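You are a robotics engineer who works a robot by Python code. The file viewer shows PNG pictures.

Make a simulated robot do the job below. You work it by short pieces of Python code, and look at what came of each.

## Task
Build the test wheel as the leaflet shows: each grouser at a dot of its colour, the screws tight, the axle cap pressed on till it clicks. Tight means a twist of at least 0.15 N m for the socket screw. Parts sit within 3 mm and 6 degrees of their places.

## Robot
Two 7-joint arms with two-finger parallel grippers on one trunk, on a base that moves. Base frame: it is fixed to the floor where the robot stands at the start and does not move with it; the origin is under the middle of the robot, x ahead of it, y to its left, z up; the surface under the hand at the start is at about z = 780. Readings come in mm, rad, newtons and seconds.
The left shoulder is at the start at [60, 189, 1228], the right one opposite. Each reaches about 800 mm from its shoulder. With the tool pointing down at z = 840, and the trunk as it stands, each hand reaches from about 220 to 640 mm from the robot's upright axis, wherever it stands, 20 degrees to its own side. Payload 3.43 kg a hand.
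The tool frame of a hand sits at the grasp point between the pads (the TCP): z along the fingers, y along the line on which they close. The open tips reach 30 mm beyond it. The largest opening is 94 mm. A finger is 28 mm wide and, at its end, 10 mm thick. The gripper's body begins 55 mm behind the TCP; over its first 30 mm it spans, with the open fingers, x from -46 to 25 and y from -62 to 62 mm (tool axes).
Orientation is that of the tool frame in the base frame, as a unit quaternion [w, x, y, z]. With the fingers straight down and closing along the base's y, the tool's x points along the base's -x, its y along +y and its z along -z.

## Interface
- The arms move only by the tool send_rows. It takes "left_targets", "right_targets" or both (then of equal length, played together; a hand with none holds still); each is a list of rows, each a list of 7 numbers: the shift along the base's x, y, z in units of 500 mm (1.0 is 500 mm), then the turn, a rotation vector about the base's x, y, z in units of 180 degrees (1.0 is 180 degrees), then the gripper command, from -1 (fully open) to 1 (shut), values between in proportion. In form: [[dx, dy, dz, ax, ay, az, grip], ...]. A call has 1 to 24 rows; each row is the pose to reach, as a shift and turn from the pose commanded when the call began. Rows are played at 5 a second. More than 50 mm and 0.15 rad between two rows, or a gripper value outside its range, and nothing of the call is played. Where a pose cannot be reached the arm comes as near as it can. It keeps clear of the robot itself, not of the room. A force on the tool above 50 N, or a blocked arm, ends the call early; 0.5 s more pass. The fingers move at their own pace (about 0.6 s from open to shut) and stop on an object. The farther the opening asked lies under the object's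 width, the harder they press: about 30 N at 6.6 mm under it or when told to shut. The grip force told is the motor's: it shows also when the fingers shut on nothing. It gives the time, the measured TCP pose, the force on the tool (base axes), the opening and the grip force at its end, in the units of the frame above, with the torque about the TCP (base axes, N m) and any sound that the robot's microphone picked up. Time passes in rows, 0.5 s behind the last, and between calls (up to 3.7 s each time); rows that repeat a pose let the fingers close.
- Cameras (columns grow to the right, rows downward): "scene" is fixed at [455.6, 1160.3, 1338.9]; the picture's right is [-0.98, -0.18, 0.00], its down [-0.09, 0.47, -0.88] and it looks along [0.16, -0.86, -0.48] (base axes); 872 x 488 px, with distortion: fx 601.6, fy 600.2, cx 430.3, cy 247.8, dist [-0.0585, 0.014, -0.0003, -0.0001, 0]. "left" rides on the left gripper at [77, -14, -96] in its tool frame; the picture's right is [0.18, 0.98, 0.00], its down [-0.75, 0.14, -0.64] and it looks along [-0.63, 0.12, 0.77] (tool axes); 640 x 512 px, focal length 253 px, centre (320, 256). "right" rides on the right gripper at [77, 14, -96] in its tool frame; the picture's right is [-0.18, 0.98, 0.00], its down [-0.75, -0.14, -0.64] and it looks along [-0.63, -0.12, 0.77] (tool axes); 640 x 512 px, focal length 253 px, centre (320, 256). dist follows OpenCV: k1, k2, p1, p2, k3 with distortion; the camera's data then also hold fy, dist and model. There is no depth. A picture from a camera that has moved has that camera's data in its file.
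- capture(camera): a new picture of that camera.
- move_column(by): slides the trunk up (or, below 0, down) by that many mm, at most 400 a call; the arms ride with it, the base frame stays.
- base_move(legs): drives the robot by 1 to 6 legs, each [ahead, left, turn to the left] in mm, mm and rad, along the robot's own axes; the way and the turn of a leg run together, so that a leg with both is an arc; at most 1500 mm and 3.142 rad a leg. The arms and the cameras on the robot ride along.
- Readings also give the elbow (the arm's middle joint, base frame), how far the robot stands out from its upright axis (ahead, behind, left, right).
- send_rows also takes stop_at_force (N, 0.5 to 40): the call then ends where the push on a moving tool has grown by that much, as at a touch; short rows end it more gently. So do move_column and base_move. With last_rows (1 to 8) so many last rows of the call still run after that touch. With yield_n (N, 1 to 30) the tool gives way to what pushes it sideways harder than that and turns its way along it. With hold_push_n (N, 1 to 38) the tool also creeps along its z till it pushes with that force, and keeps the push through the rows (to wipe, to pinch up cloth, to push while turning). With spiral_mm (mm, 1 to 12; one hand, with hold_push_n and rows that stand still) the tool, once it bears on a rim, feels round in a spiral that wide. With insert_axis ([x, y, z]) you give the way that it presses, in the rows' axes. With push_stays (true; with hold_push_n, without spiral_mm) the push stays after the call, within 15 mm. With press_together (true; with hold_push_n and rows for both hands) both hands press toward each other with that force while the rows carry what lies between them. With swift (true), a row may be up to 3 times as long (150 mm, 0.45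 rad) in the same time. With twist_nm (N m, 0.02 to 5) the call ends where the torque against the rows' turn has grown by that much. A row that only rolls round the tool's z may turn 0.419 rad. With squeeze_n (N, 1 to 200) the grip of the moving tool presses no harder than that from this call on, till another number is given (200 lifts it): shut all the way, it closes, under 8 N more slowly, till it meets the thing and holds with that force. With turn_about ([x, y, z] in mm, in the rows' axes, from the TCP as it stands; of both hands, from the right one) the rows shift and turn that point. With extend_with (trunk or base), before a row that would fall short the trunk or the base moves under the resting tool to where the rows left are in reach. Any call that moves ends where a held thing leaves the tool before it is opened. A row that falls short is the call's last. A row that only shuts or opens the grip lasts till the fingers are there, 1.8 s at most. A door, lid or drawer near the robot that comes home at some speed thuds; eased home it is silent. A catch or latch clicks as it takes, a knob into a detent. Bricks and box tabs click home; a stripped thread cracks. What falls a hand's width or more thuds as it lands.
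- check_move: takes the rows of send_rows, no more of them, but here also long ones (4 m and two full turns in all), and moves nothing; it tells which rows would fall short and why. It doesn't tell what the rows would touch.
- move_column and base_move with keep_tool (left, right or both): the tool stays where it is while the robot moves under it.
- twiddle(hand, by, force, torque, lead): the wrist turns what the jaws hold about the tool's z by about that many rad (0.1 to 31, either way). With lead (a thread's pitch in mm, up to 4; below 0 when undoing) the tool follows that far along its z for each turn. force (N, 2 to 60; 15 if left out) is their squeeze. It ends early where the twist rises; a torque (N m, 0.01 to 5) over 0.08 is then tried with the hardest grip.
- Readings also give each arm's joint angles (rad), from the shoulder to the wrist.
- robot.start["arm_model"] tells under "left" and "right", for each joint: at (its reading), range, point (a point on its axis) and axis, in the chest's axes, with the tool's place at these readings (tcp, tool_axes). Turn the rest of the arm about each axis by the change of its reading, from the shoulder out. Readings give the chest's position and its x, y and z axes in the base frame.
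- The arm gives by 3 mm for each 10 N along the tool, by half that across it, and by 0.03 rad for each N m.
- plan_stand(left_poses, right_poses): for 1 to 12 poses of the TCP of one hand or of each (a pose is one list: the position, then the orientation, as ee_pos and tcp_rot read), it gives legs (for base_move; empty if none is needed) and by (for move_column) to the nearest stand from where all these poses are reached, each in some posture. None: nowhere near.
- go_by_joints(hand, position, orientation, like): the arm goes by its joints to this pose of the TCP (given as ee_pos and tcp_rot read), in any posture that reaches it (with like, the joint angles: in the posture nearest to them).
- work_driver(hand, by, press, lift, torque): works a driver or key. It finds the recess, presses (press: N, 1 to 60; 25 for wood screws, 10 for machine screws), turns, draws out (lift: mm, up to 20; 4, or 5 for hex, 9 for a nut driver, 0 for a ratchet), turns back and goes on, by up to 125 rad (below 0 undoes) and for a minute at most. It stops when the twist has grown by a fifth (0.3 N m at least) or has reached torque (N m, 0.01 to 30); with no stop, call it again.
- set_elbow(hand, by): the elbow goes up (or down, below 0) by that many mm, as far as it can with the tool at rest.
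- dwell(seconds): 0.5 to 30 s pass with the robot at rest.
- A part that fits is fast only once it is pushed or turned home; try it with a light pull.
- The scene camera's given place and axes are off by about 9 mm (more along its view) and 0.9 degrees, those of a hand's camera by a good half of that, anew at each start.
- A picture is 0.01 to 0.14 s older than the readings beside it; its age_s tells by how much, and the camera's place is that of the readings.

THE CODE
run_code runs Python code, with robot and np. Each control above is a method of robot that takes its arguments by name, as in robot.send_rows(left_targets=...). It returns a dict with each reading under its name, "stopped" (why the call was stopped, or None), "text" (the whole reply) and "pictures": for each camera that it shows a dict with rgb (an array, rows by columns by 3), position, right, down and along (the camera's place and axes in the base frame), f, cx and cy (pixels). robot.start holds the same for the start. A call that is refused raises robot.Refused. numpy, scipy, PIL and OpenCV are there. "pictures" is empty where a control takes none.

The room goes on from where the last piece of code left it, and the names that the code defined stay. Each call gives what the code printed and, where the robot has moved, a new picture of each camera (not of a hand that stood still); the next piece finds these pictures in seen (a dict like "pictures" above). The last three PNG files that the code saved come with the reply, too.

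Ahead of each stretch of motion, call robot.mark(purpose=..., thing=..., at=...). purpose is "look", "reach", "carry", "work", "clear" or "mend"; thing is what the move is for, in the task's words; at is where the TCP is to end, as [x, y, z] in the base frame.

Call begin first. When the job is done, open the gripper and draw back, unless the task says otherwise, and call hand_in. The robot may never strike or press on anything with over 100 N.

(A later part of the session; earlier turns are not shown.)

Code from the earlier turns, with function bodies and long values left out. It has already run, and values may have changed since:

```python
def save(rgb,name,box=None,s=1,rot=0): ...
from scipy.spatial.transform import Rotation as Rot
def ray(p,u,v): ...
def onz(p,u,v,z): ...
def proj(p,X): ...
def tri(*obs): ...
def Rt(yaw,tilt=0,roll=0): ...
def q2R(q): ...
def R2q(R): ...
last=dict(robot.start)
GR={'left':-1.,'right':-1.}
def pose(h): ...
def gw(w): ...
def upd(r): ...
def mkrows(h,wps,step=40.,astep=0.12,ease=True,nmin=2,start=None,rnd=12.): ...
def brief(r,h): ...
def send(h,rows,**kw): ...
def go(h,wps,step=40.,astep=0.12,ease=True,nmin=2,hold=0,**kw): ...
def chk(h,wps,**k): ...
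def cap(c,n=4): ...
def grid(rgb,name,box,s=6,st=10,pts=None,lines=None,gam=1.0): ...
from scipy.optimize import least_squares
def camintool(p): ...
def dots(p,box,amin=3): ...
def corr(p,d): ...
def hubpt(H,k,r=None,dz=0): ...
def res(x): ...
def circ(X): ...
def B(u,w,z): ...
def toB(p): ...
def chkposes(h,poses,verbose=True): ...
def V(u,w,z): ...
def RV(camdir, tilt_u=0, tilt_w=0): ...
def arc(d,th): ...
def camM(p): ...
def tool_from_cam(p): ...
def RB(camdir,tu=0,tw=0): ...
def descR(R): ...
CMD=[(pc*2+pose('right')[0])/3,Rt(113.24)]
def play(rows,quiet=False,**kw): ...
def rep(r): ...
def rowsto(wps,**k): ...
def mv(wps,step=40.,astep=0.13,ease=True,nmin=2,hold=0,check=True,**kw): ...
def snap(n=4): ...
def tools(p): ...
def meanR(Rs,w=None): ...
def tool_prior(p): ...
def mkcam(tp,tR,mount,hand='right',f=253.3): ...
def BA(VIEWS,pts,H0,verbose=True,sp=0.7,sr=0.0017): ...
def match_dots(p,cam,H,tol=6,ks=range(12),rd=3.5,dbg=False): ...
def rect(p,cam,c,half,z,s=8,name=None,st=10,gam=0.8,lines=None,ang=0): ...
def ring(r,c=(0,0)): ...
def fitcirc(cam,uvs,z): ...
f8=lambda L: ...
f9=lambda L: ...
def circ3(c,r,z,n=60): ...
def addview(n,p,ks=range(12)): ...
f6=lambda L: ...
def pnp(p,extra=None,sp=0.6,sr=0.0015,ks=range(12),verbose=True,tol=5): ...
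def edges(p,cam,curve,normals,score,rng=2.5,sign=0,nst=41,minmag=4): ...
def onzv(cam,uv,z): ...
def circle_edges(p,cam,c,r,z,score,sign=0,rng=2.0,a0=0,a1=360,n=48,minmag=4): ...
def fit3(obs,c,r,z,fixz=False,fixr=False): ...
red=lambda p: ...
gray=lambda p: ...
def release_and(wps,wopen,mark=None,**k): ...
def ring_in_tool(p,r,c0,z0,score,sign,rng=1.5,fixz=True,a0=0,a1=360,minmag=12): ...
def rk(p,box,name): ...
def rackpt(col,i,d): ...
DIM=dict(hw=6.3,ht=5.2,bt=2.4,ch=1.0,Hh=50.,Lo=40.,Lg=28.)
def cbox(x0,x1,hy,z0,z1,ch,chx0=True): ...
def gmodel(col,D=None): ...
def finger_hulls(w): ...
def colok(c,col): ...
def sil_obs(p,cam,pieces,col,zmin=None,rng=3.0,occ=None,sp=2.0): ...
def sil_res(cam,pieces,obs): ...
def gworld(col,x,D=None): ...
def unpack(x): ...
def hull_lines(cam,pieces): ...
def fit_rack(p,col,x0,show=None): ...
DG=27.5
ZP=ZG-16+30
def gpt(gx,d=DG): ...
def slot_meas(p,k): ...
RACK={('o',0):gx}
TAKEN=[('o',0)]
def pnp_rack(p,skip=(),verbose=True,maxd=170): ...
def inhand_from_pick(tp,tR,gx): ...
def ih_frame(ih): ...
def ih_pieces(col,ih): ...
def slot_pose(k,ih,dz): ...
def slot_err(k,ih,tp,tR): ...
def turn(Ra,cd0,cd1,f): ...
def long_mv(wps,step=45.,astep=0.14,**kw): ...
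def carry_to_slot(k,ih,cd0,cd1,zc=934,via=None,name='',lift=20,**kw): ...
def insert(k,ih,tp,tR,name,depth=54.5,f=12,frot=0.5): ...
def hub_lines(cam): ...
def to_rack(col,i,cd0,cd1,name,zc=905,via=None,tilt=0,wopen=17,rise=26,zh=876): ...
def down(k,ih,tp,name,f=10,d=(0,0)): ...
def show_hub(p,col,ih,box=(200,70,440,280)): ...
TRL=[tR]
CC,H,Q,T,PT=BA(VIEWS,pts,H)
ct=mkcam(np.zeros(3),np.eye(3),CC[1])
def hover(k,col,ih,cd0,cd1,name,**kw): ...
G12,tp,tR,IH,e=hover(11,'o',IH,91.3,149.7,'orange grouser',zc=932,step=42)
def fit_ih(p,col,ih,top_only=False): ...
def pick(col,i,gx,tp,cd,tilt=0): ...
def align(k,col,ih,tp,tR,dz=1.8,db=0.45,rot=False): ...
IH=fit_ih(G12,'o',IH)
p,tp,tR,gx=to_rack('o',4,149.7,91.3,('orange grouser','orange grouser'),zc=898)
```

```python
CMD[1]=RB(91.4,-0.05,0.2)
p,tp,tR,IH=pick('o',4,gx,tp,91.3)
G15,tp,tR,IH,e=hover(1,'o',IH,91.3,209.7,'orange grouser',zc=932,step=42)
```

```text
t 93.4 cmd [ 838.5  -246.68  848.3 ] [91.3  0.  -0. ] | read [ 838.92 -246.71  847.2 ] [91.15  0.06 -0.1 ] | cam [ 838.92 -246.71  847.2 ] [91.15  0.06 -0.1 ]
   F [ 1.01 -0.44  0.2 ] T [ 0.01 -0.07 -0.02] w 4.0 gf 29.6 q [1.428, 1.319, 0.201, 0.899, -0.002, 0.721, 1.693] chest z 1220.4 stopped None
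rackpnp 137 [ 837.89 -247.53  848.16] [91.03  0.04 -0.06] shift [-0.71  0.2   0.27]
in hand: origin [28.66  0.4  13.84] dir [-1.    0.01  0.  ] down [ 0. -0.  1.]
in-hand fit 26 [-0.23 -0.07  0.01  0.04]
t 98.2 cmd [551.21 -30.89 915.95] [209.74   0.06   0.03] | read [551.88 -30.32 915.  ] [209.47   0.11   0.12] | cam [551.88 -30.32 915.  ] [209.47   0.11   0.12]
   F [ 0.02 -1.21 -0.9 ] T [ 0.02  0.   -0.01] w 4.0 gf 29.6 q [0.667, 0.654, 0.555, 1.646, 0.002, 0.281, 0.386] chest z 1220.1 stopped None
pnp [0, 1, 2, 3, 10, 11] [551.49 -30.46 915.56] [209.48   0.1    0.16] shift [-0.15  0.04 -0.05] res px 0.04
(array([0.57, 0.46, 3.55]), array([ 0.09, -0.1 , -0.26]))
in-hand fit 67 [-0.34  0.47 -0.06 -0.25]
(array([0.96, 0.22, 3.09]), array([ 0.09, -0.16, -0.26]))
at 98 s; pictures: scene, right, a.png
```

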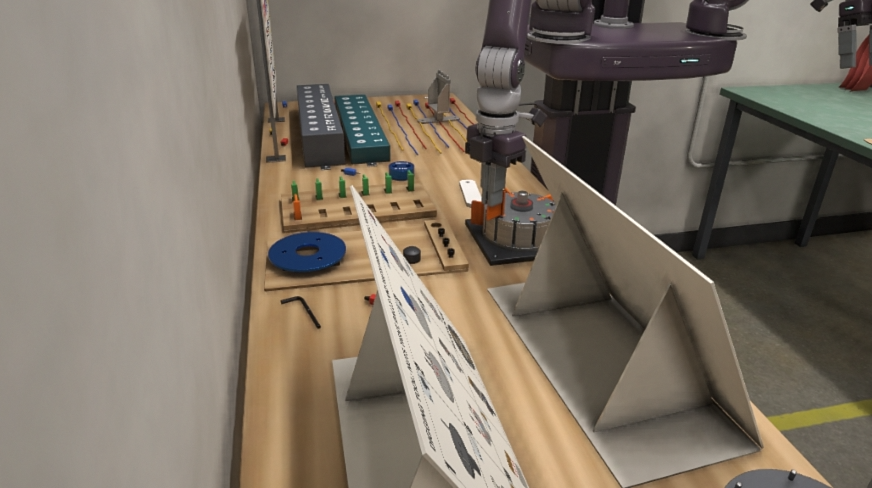

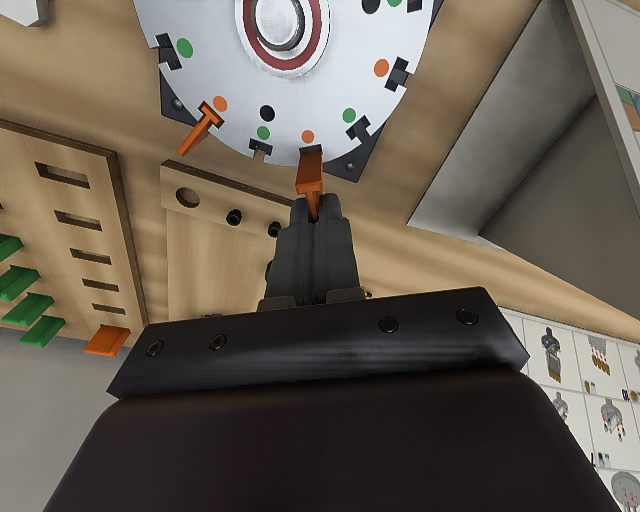

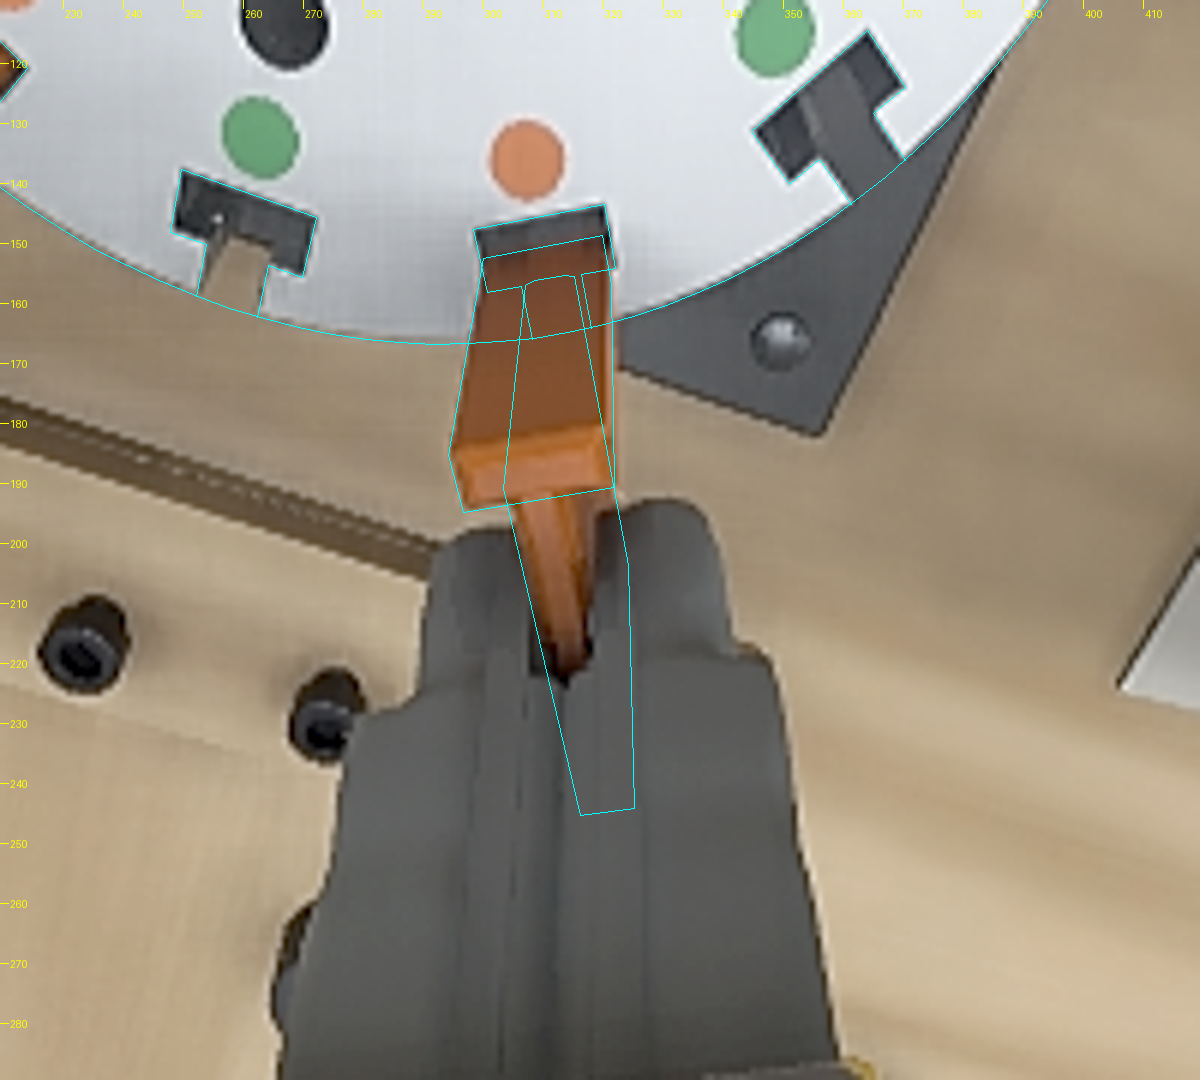

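```python
G16,tp,tR,e=down(1,IH,tp,'orange grouser',d=(-0.55,-0.05))
print('leaflet stand',toB(onz(G15['cam'],407,224,781)),toB(onz(G15['cam'],543,0,781)))
for t in (0,1,2,3):
    g=gpt(RACK['o',5]);Re=RB(91.3,t);pe=B(*g,ZP-22)-Re[:,2]*22
    print(t,chkposes('right',[(B(700,-150,900),RB(150)),(B(850,-240,890),RB(91.3,t)),(pe-Re[:,2]*28,Re),(pe,Re)]))
```

```text
t 101.2 cmd [551.04 -30.77 858.47] [209.74   0.06   0.03] | read [551.57 -32.04 860.8 ] [209.47  -0.01   0.11] | cam [551.57 -32.04 860.8 ] [209.47  -0.01   0.11]
   F [ 0.14 -0.17  7.3 ] T [-0.12  0.11  0.04] w 4.0 gf 29.7 q [0.668, 0.813, 0.581, 1.536, 0.009, 0.208, 0.379] chest z 1220.4 stopped None
pnp [0, 1, 2, 3, 10, 11] [551.88 -31.15 861.72] [209.47  -0.01   0.09] shift [-0.12  0.66  0.13] res px 0.10
slot err [  0.8   -0.58 -50.69] [ 0.08 -0.02 -0.28]
leaflet stand [589.14  84.85 781.  ] [409.44  74.67 781.  ]
0 right hand would fall short: row 3, 4 (row 3: joint 6 at its end (1 is at the shoulder); short by 8.0 mm and 0.0 rad; no clear posture reaches the last pose from here; it does with the base -71.0 mm ahead and -71.0 to the left; it does with the tool turned by [0.105, -0.244, 0.0] rad about the base axes; with extend_with the robot looks for a place from which the rows are in reach)
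1 every row is in reach
2 every row is in reach
3 every row is in reach
at 101 s; pictures: scene, right
```

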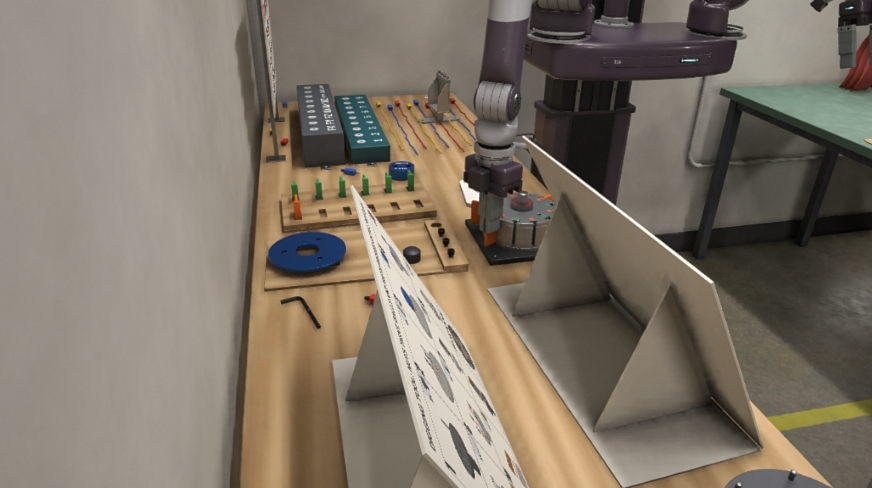

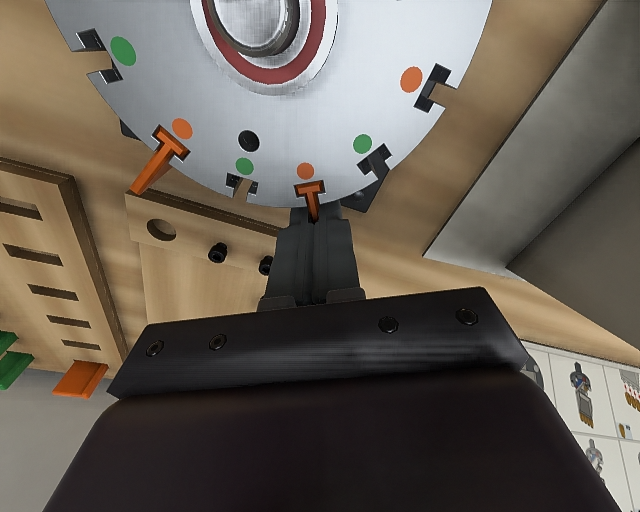

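```python
def to_rack(col,i,cd0,cd1,name,zc=905,via=None,tilt=0,wopen=17,rise=26,zh=876):
    gx=RACK[col,i];g=gpt(gx);p0=toB(CMD[0]);R0_=CMD[1];Re=RB(cd1,tilt);pe=B(*g,790)-Re[:,2]*(zh-790);pb=toB(pe)
    robot.mark(purpose="reach",thing=name,at=B(*g,ZP).tolist())
    a=p0+(pb-p0)*0.15;m=via if via is not None else p0+(pb-p0)*0.55;z=lambda q,zz:B(q[0],q[1],zz)
    GR['right']=gw(wopen)
    wps=[(CMD[0]+[0,0,rise],R0_,gw(wopen)),(z(a,zc),turn(R0_,cd0,cd1,0.15),gw(22)),(z(m,zc),turn(RB(cd1,tilt*.5),cd0,cd1,-0.45),gw(30)),(pe-Re[:,2]*16,Re,gw(30)),(pe,Re,gw(30))]
    rows=[[0,0,0,0,0,0,gw(wopen)]]+rowsto(wps,step=44,astep=0.145);assert len(rows)<=24,len(rows)
    t=robot.check_move(right_targets=rows)['text'];assert t.startswith('every row'),t
    r=play(rows);p=snap();tp,tR=pnp_rack(p);x,n,e=fit_rack(p,col,gx,show='a.png');print('grouser',x,n,e,'map',gx)
    return p,tp,tR,x
def pick(col,i,gx,tp,cd,tilt=0):
    CMD[0]=0.5*(tp+CMD[0]);g=gpt(gx,DG+0.1);Re=RB(cd,tilt);pe=B(*g,790)-Re[:,2]*(ZP-790)
    rows=rowsto([(pe-Re[:,2]*16,Re,gw(24)),(pe,Re,gw(20))],step=14);rows+=[rows[-1][:6]+[gw(16)],rows[-1][:6]+[1.0]]
    t=robot.check_move(right_targets=rows)['text'];assert t.startswith('every row'),t
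    r=play(rows);TAKEN.append((col,i));p=snap();tp,tR=pnp_rack(p);ih=inhand_from_pick(tp,tR,gx);ih[4]=-0.3
    assert 3<last['right_width']<5
    if ih[3]<0: ih=fit_ih(p,col,ih,top_only=True)
    CMD[0]=0.6*CMD[0]+0.4*tp
    return p,tp,tR,ih
CMD[0]=0.5*(tp+CMD[0]);CMD[0][2]=859.0
p,tp,tR,gx=to_rack('o',5,209.7,91.3,'orange grouser',zc=900,tilt=2,rise=30)
```

```text
t 106.9 cmd [ 885.43 -245.06  875.95] [91.3  2.  -0. ] | read [ 886.46 -245.34  873.8 ] [91.14  2.19 -0.18] | cam [ 886.46 -245.34  873.8 ] [91.14  2.19 -0.18]
   F [0.13 0.05 0.2 ] T [ 0.01  0.03 -0.03] w 30.0 gf 0.1 q [1.433, 1.457, 0.073, 0.66, -0.01, 0.913, 1.693] chest z 1220.3 stopped None
rackpnp 148 [ 884.87 -245.55  875.99] [91.13  2.19 -0.16] shift [-1.3   0.17  1.11]
grouser [ 887.96 -217.31  270.9 ] 48 0.27 map [ 887.8  -217.57  271.3 ]
at 107 s; pictures: scene, right, a.png
```

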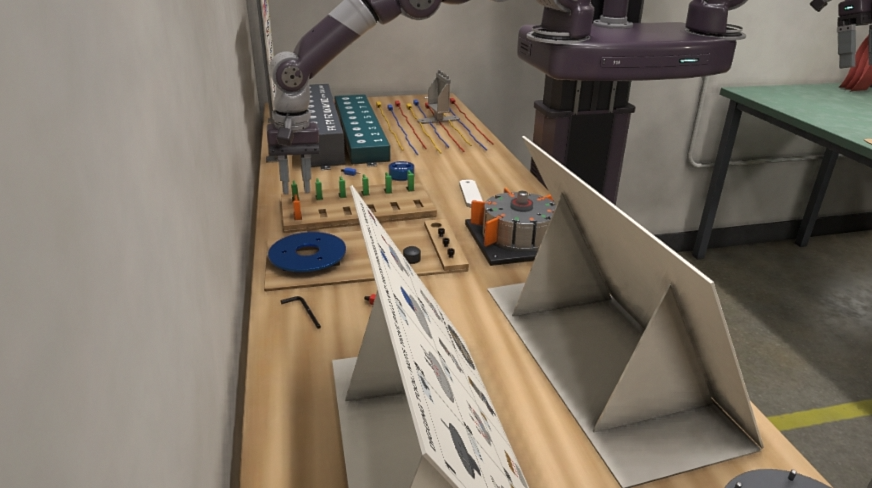

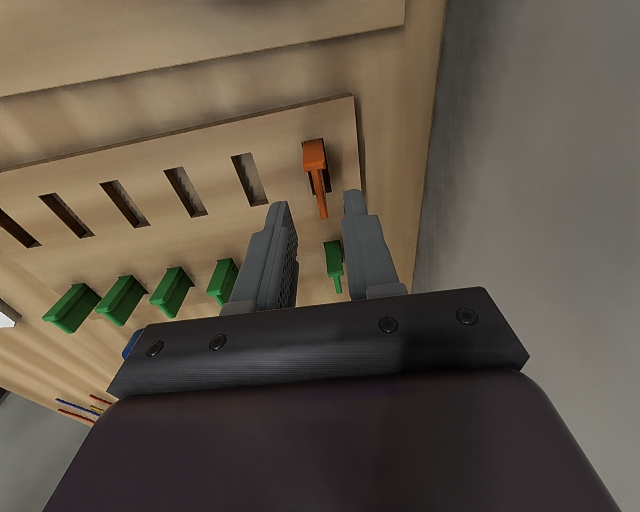

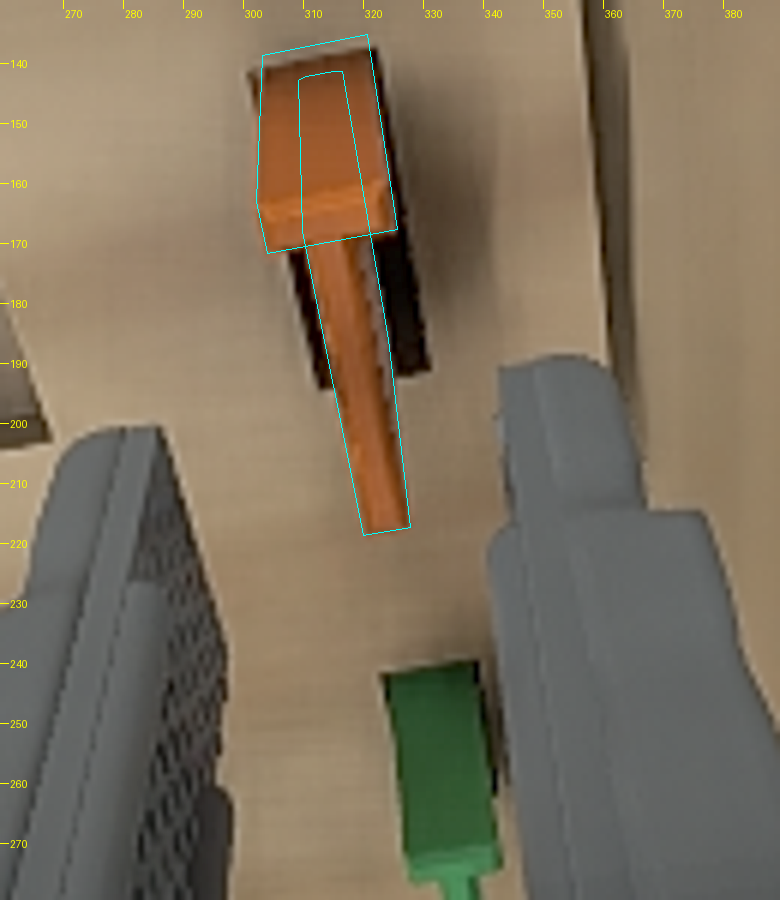

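```python
print('sign post',toB(onz(Q['S'],276,158,781)),toB(onz(Q['S'],273,120,781)))
p,tp,tR,IH=pick('o',5,gx,tp,91.3,tilt=2)
pe,Re=slot_pose(3,IH,16.0);pb=toB(pe);p0=toB(CMD[0]);R0_=CMD[1];print(pb,descR(Re))
robot.mark(purpose="carry",thing="orange grouser",at=(pe-[0,0,66]).tolist())
rows=[[*((-R0_[:,2]*z)/500).tolist(),0,0,0,1.0] for z in (8,22)]
ps=CMD[0]-R0_[:,2]*22;n=22
rv=Rot.from_matrix(Re@R0_.T).as_rotvec()
if rv[2]<0: rv=rv*(1-2*np.pi/np.linalg.norm(rv))
print(rv,np.linalg.norm(rv)/n)
wa=np.minimum(1,np.minimum(np.arange(n)*.3+.7,np.arange(n)[::-1]*.3+.6));fa=np.cumsum(wa)/wa.sum()
for i in range(n):
    s=(i+1)/n;f=s*s*(3-2*s);q=ps+(pe-ps)*f;q[2]=ps[2]+(pe[2]-ps[2])*min(1,np.sin(min(1,s/0.55)*np.pi/2))+6*np.sin(np.pi*s)
    rows.append([*((q-CMD[0])/500).tolist(),*(rv*fa[i]/np.pi).tolist(),1.0])
print(np.abs(np.diff(np.array(rows)[:,5])).max()*np.pi,robot.check_move(right_targets=rows)['text'])
assert robot.check_move(right_targets=rows)['text'].startswith('every')
r=play(rows)
G17=snap();tp,tR=pnp(G17);IH=fit_ih(G17,'o',IH);print(slot_err(3,IH,tp,tR));TRL[0]=tR
```

```text
sign post [ 931.99 -615.    781.  ] [ 940.17 -947.79  781.  ]
t 109.0 cmd [ 886.36 -244.91  848.26] [91.3  2.   0. ] | read [ 886.74 -245.46  846.4 ] [91.14  1.78 -0.18] | cam [ 886.74 -245.46  846.4 ] [91.14  1.78 -0.18]
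   F [-1.1   0.48 -0.1 ] T [ 0.01  0.05 -0.01] w 3.9 gf 29.7 q [1.433, 1.593, 0.021, 0.55, -0.012, 0.944, 1.695] chest z 1220.3 stopped None
rackpnp 42 [ 885.83 -244.97  847.53] [91.17  1.84 -0.21] shift [-0.89  0.43  0.56]
in hand: origin [27.67  2.27 13.19] dir [-1. -0.  0.] down [ 0.   -0.03  1.  ]
in-hand fit 22 [-0.79 -0.09 -0.01  0.15]
[476.14  11.12 927.36] [269.74   0.     0.24]
[-0.05 -0.03  3.11] 0.14156056750959448
0.1468799011165469 every row is in reach
t 114.8 cmd [476.14  11.12 927.36] [269.74   0.     0.24] | read [477.54  10.92 927.1 ] [269.49  -0.06   0.51] | cam [477.54  10.92 927.1 ] [269.49  -0.06   0.51]
   F [-0.8   0.67 -0.2 ] T [-0.03  0.   -0.03] w 3.9 gf 29.3 q [0.436, 0.585, 0.607, 1.642, 0.014, 0.3, -0.442] chest z 1220.2 stopped None
pnp [0, 1, 2, 3, 4, 5] [477.07  11.06 927.44] [269.54  -0.04   0.44] shift [ 0.28 -0.01  0.53] res px 0.09
in-hand fit 67 [-0.18  0.33  0.03 -0.28]
(array([ 0.32, -1.07, 15.66]), array([ 0.04, -0.18, -0.2 ]))
at 115 s; pictures: scene, right
```

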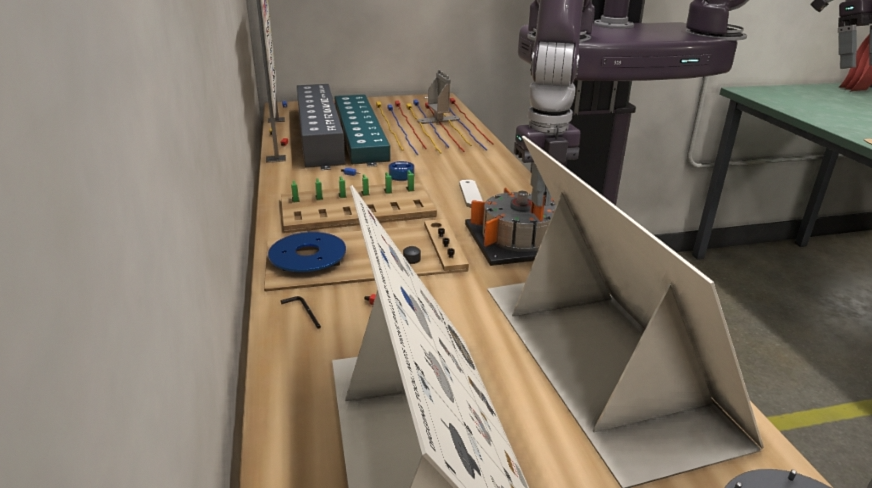

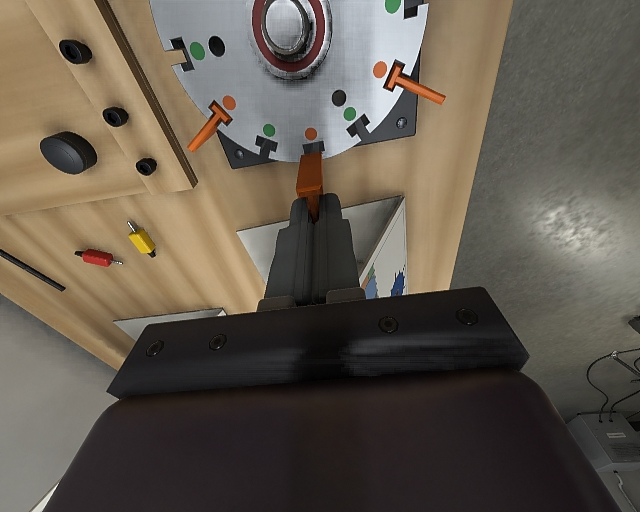

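```python
p,tp,tR,e=align(3,'o',IH,tp,tR,dz=2.6,db=0.4)
if np.abs(e[:2]).max()<1.0:
    G18,tp,tR,e=down(3,IH,tp,'orange grouser',d=-0.5*e[:2]*(np.abs(e[:2])>0.4))
```

```text
t 115.6 cmd [476.39  10.85 914.38] [269.74   0.     0.24] | read [477.34   9.7  913.2 ] [269.49   0.     0.41] | cam [477.34   9.7  913.2 ] [269.49   0.     0.41]
   F [ 0.5  -0.11 -0.4 ] T [ 0.01 -0.01  0.03] w 3.9 gf 30.2 q [0.435, 0.621, 0.618, 1.621, 0.012, 0.274, -0.44] chest z 1220.2 stopped None
pnp [0, 1, 2, 4, 5] [476.46  10.31 913.53] [269.55  -0.03   0.42] shift [-0.57  0.31  0.75] res px 0.05
(array([-0.45, -0.47,  1.76]), array([ 0.03, -0.15, -0.2 ]))
t 118.6 cmd [476.23  10.54 857.77] [269.74   0.     0.24] | read [476.02  10.93 860.9 ] [269.65   0.07   0.32] | cam [476.02  10.93 860.9 ] [269.65   0.07   0.32]
   F [1.68 0.36 7.5 ] T [-0.1  -0.    0.01] w 3.9 gf 29.7 q [0.431, 0.778, 0.642, 1.511, 0.007, 0.201, -0.431] chest z 1221.4 stopped None
pnp [0, 1, 2, 4, 5] [475.65  10.98 861.02] [269.6    0.08   0.31] shift [ 0.2   0.38 -0.57] res px 0.10
slot err [  0.09   0.2  -50.7 ] [-0.07 -0.04 -0.14]
at 119 s; pictures: scene, right
```

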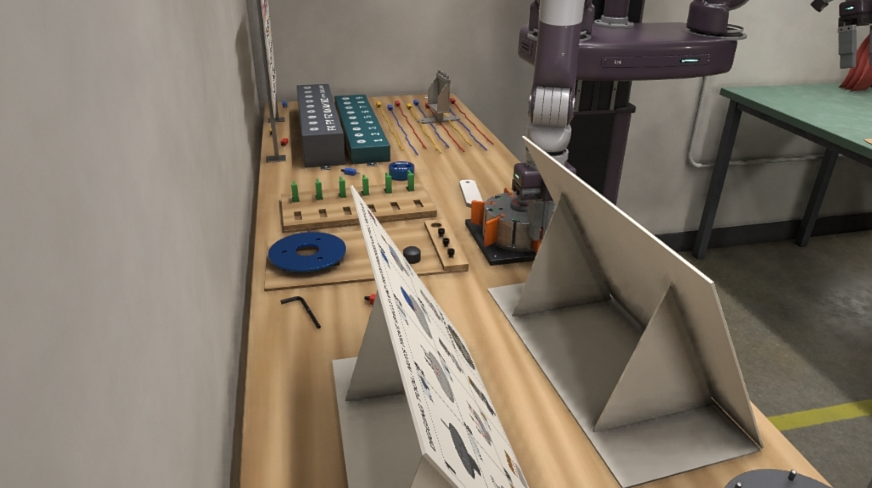

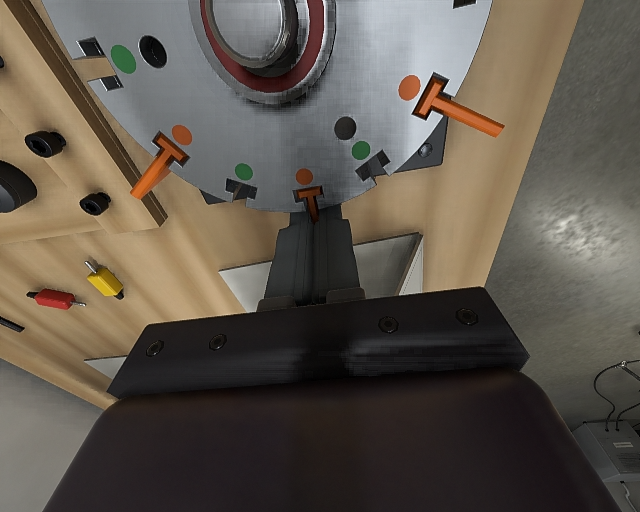

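```python
CMD[0]=0.5*(tp+CMD[0]);CMD[0][2]=858.2
p,tp,tR,gx=to_rack('g',0,269.7,271.3,'green grouser',zc=922,rise=40)
```

```text
t 122.8 cmd [ 641.16 -336.92  876.  ] [271.3  -0.   -0. ] | read [ 642.23 -336.5   877.2 ] [271.14  -0.22   0.13] | cam [ 642.23 -336.5   877.2 ] [271.14  -0.22   0.13]
   F [ 0.26 -0.66 -0.4 ] T [ 0.03 -0.03 -0.02] w 29.9 gf 0.0 q [1.625, 0.607, 0.777, 1.639, 0.033, 0.12, -1.679] chest z 1220.1 stopped None
rackpnp 153 [ 642.11 -337.21  876.7 ] [271.2   -0.22   0.15] shift [-0.09 -0.28 -0.01]
grouser [ 640.26 -309.44  270.72] 38 0.12 map [ 640.19 -309.44  272.02]
at 123 s; pictures: scene, right, a.png
```

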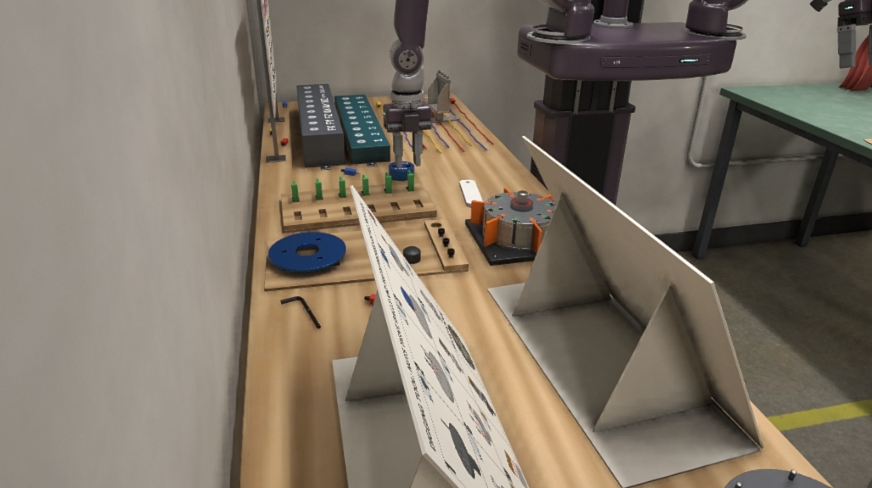

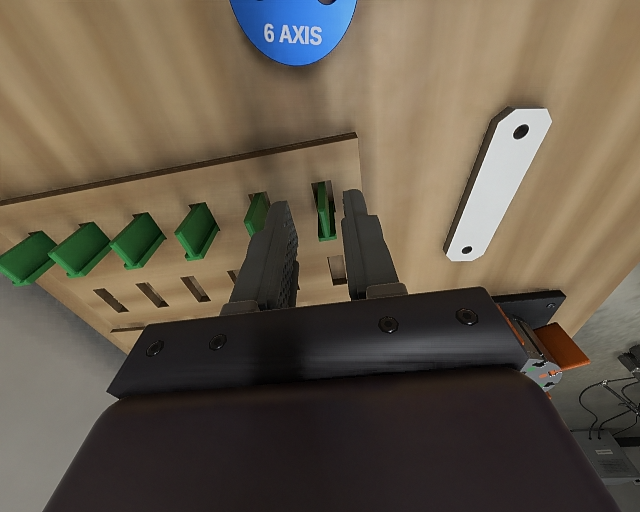

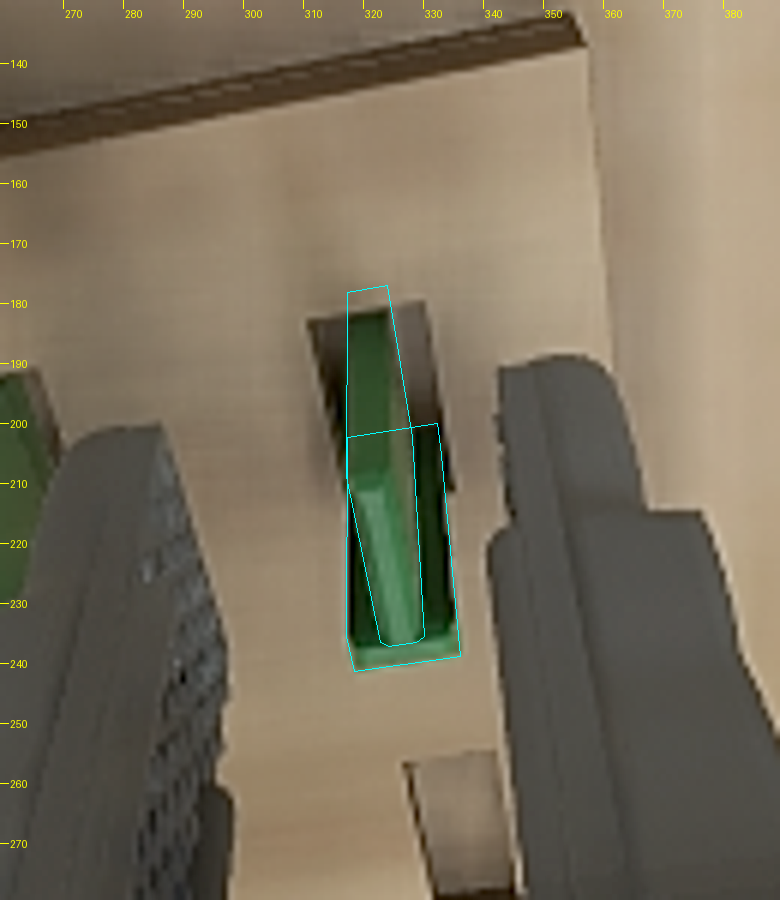

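```python
for i in range(6): RACK['g',i][2]=271.2
gx[2]=271.2
p,tp,tR,IH=pick('g',0,gx,tp,271.3);Gq=p
G19,tp,tR,IH2,e=hover(8,'g',IH,271.3,239.7,'green grouser',zc=932,step=40)
grid(G19['rgb'],'b.png',(295,175,340,235),16,gam=0.55,st=5,lines=hull_lines(ct,ih_pieces('g',IH)))
```

```text
t 125.4 cmd [ 640.84 -337.03  848.3 ] [271.3  -0.   -0. ] | read [ 640.31 -336.66  847.5 ] [271.14  -0.13   0.19] | cam [ 640.31 -336.66  847.5 ] [271.14  -0.13   0.19]
   F [-0.63  0.05 -0.6 ] T [ 0.01 -0.04 -0.01] w 3.8 gf 29.7 q [1.623, 0.695, 0.798, 1.578, 0.042, 0.073, -1.688] chest z 1220.1 stopped None
rackpnp 164 [ 639.65 -336.89  847.96] [271.19  -0.11   0.17] shift [-0.46 -0.26  0.39]
in hand: origin [-27.39  -1.2   13.74] dir [ 1. -0. -0.] down [ 0. -0.  1.]
t 128.5 cmd [ 432.4  -148.09  915.8 ] [239.74   0.09   0.15] | read [ 431.93 -146.71  915.2 ] [239.68   0.     0.  ] | cam [ 431.93 -146.71  915.2 ] [239.68   0.     0.  ]
   F [-0.76  0.   -0.2 ] T [ 0.02 -0.01  0.01] w 3.8 gf 30.1 q [0.562, 0.379, 0.848, 2.103, -0.005, -0.188, -0.028] chest z 1223.2 stopped None
pnp [4, 5, 6, 7] [ 431.56 -147.62  915.67] [239.64  -0.04  -0.06] shift [ 0.05 -1.1  -0.34] res px 0.10
(array([ 0.29, -0.92,  3.75]), array([-0.01, -0.24, -0.1 ]))
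(array([ 0.29, -0.92,  3.75]), array([-0.01, -0.24, -0.1 ]))
at 128 s; pictures: scene, right, a.png, b.png
```

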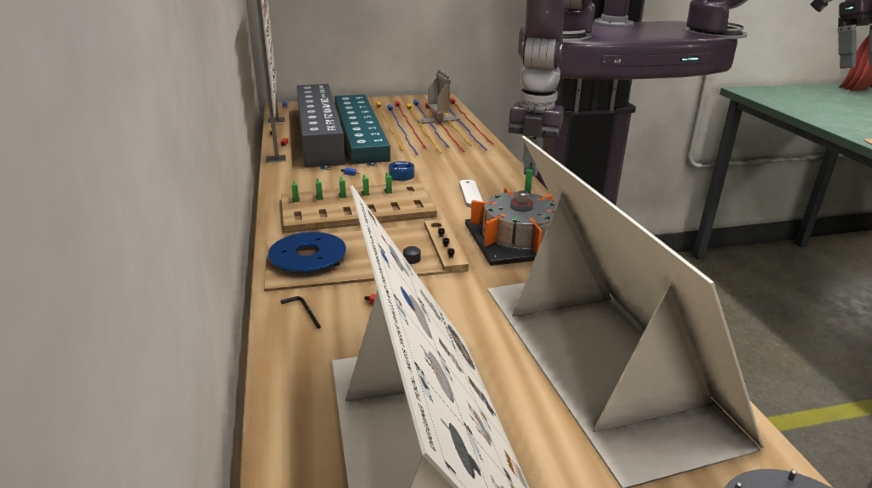

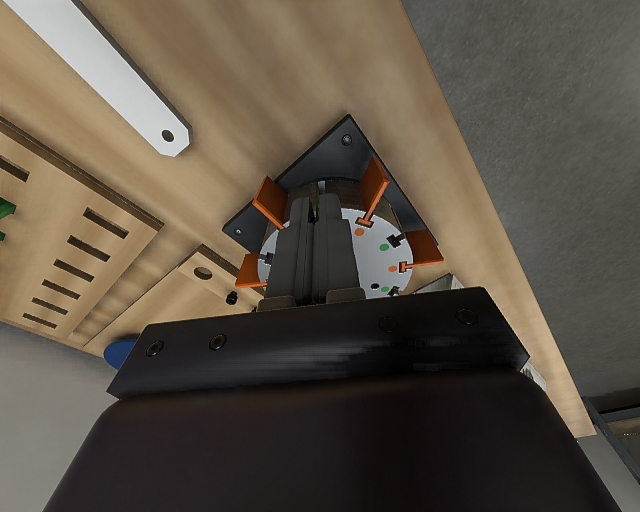

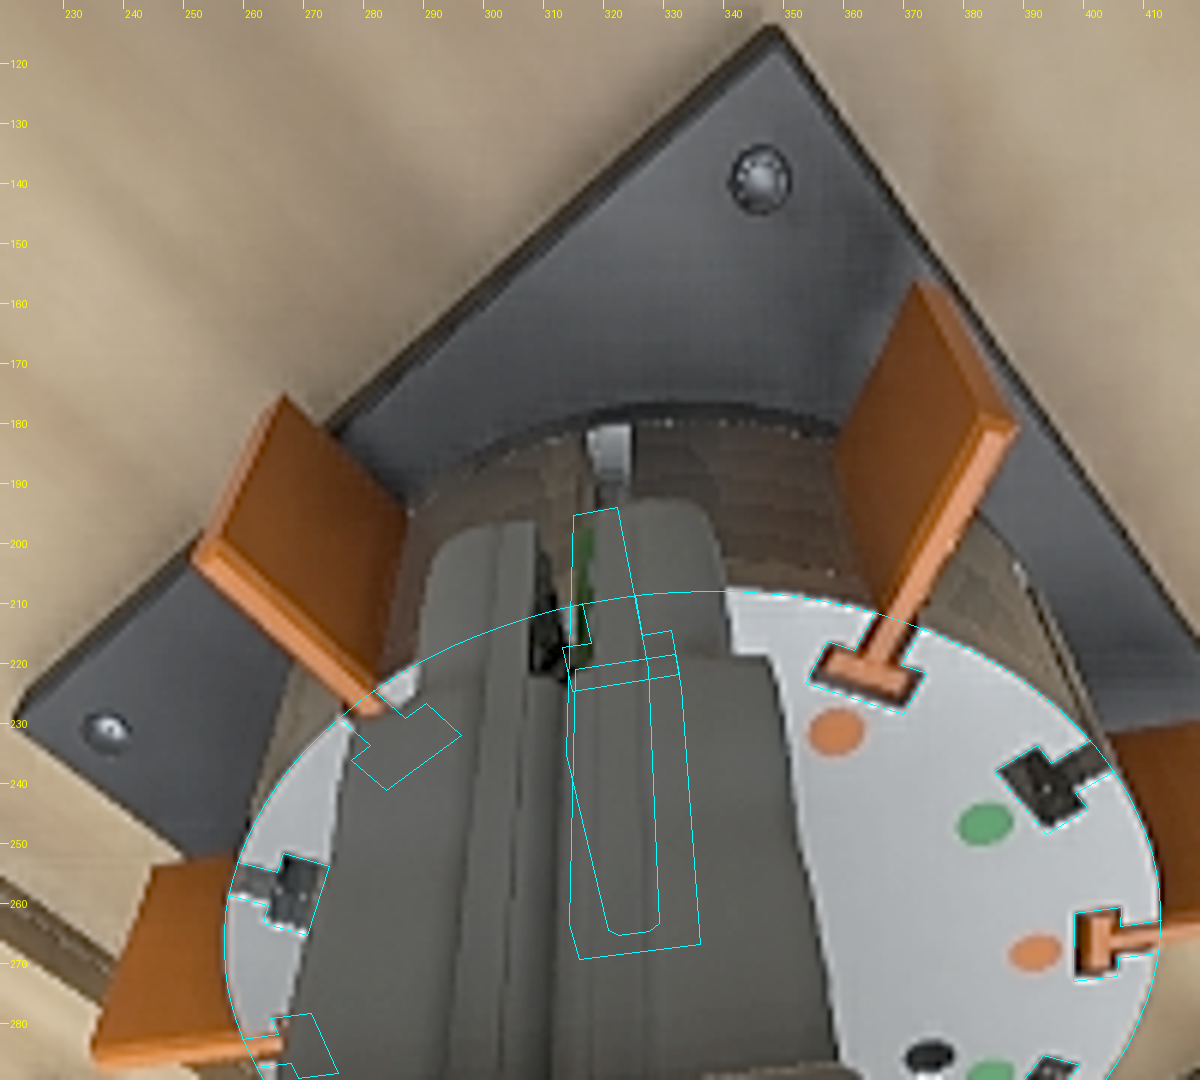

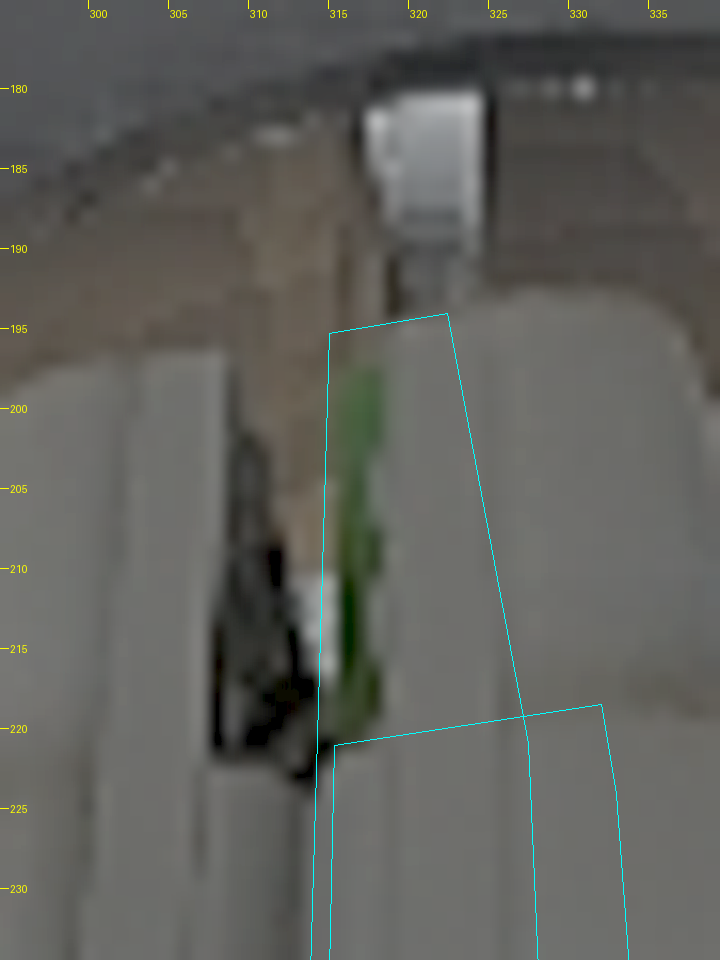

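```python
G20,tp,tR,e=down(8,IH,tp,'green grouser',d=(0.0,0.5),f=9)
```

```text
t 131.9 cmd [ 431.99 -147.87  857.92] [239.74   0.09   0.15] | read [ 432.12 -149.3   861.3 ] [239.59   0.15   0.29] | cam [ 432.12 -149.3   861.3 ] [239.59   0.15   0.29]
   F [ 1.23 -1.19  0.7 ] T [-0.12 -0.02 -0.02] w 3.8 gf 30.1 q [0.564, 0.567, 0.927, 1.937, -0.005, -0.297, -0.03] chest z 1223.2 stopped stopped in row 13 (right hand): the force on the tool changed by as much as was asked; the commanded pose now lies on the row's line, as far along as the tool got
  >> stopped in row 13 (right hand): the force on the tool changed by as much as was asked; the commanded pose now lies on the row's line, as far along as the tool got
pnp [7] [ 431.33 -149.15  861.65] [239.61   0.09   0.22] shift [0.35 0.28 0.47] res px 0.04
slot err [  1.4   -0.36 -50.13] [-0.04  0.06 -0.13]
at 132 s; pictures: scene, right
```

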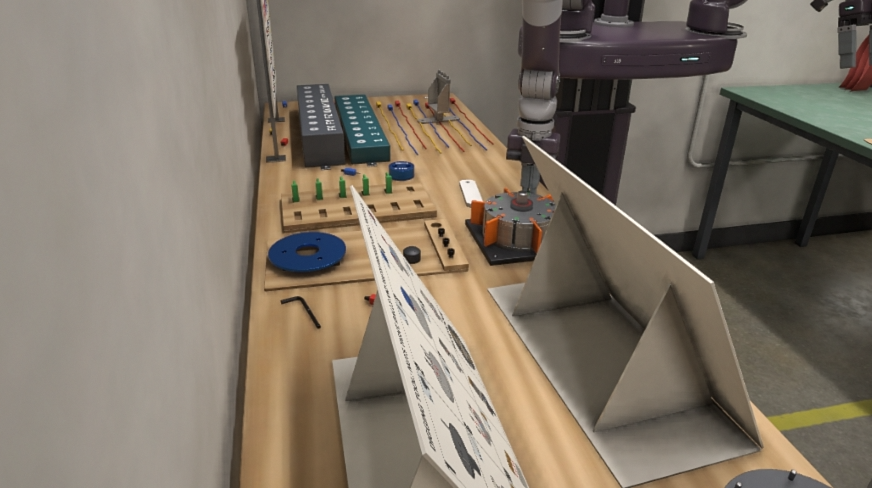

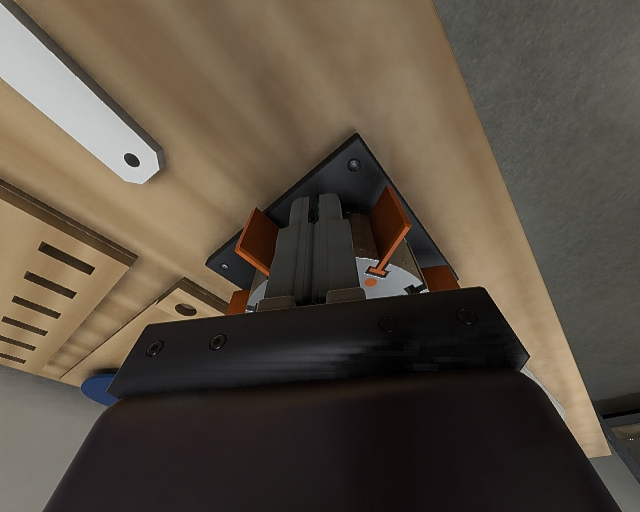

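```python
def rebase(tp,r_stopped):
    z=tp[2] if r_stopped else CMD[0][2]+0.4
    CMD[0]=0.5*(tp+CMD[0]);CMD[0][2]=z
rebase(tp,last['stopped'])
p,tp,tR,gx=to_rack('g',1,239.7,271.3,'green grouser',zc=898,rise=28)
```

```text
t 135.1 cmd [ 690.44 -335.77  876.  ] [271.3  -0.    0. ] | read [ 690.72 -336.2   875.8 ] [271.15  -0.1   -0.06] | cam [ 690.72 -336.2   875.8 ] [271.15  -0.1   -0.06]
   F [ 0.95  0.68 -0.2 ] T [ 0.02 -0.01 -0.01] w 29.1 gf 0.0 q [1.609, 0.852, 0.449, 1.649, -0.007, 0.197, -1.627] chest z 1226.3 stopped None
rackpnp 151 [ 690.72 -336.33  875.87] [271.34  -0.19  -0.09] shift [ 0.07 -0.29 -0.24]
grouser [ 689.95 -308.2   271.01] 37 0.12 map [ 689.86 -308.28  271.2 ]
at 135 s; pictures: scene, right, a.png
```

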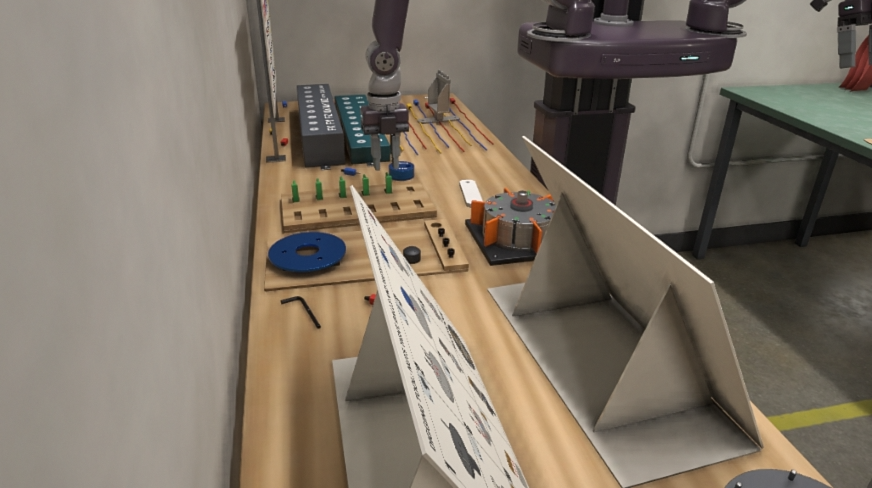

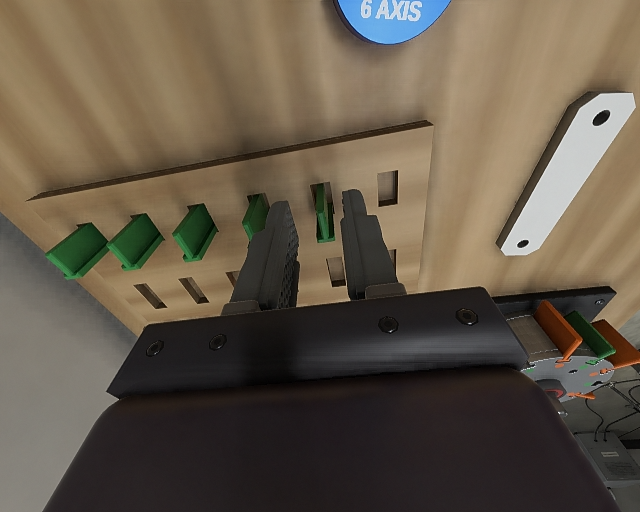

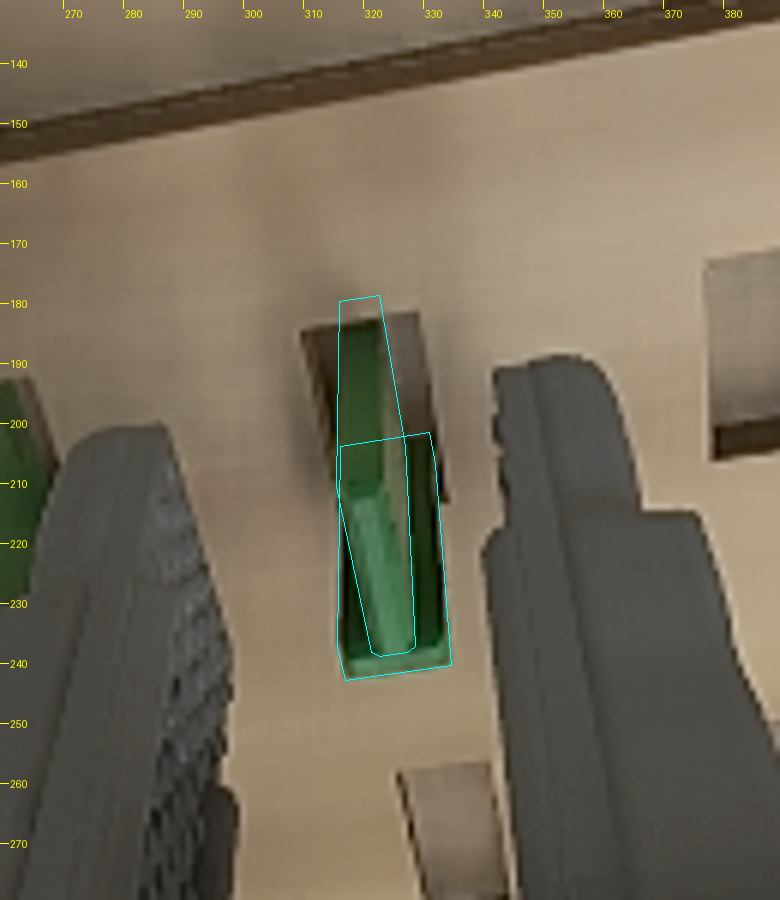

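```python
gx[2]=271.2
p,tp,tR,IH=pick('g',1,gx,tp,271.3);IH[0]-=0.6;IH[4]=-0.15
G21,tp,tR,IH2,e=hover(6,'g',IH,271.3,179.7,'green grouser',zc=944,via=np.array([490,-190,0]),step=42)
grid(G21['rgb'],'b.png',(295,175,340,235),16,gam=0.55,st=5,lines=hull_lines(ct,ih_pieces('g',IH)))
```

```text
t 137.0 cmd [ 690.53 -335.79  848.3 ] [271.3  -0.   -0. ] | read [ 691.66 -336.28  848.4 ] [271.15  -0.19  -0.13] | cam [ 691.66 -336.28  848.4 ] [271.15  -0.19  -0.13]
   F [-1.   -0.55  0.1 ] T [-0.05  0.    0.03] w 4.1 gf 29.9 q [1.609, 0.934, 0.457, 1.585, -0.01, 0.168, -1.623] chest z 1226.3 stopped None
rackpnp 153 [ 692.04 -336.19  847.88] [271.34  -0.23  -0.11] shift [ 0.87 -0.08 -0.24]
in hand: origin [-28.06   1.38  13.53] dir [1. 0. 0.] down [-0. -0.  1.]
t 140.3 cmd [388.88 -73.56 915.74] [179.74  -0.11   0.  ] | read [388.77 -71.33 915.7 ] [179.83   0.14   0.09] | cam [388.77 -71.33 915.7 ] [179.83   0.14   0.09]
   F [-0.34  1.24 -1.  ] T [0.01 0.04 0.01] w 4.1 gf 30.2 q [0.257, 0.377, 0.869, 1.894, 1.208, -0.002, 0.108] chest z 1225.2 stopped None
pnp [2, 3, 4, 5] [388.69 -72.13 915.56] [179.91   0.1    0.08] shift [-0.36 -0.57 -0.08] res px 0.08
(array([-0.04, -1.6 ,  3.93]), array([-0.08,  0.21,  0.16]))
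in-hand fit 3 [ 0.01  0.    0.   -0.04]
(array([-0.02, -1.56,  3.93]), array([-0.08,  0.21,  0.16]))
at 140 s; pictures: scene, right, a.png, b.png
```

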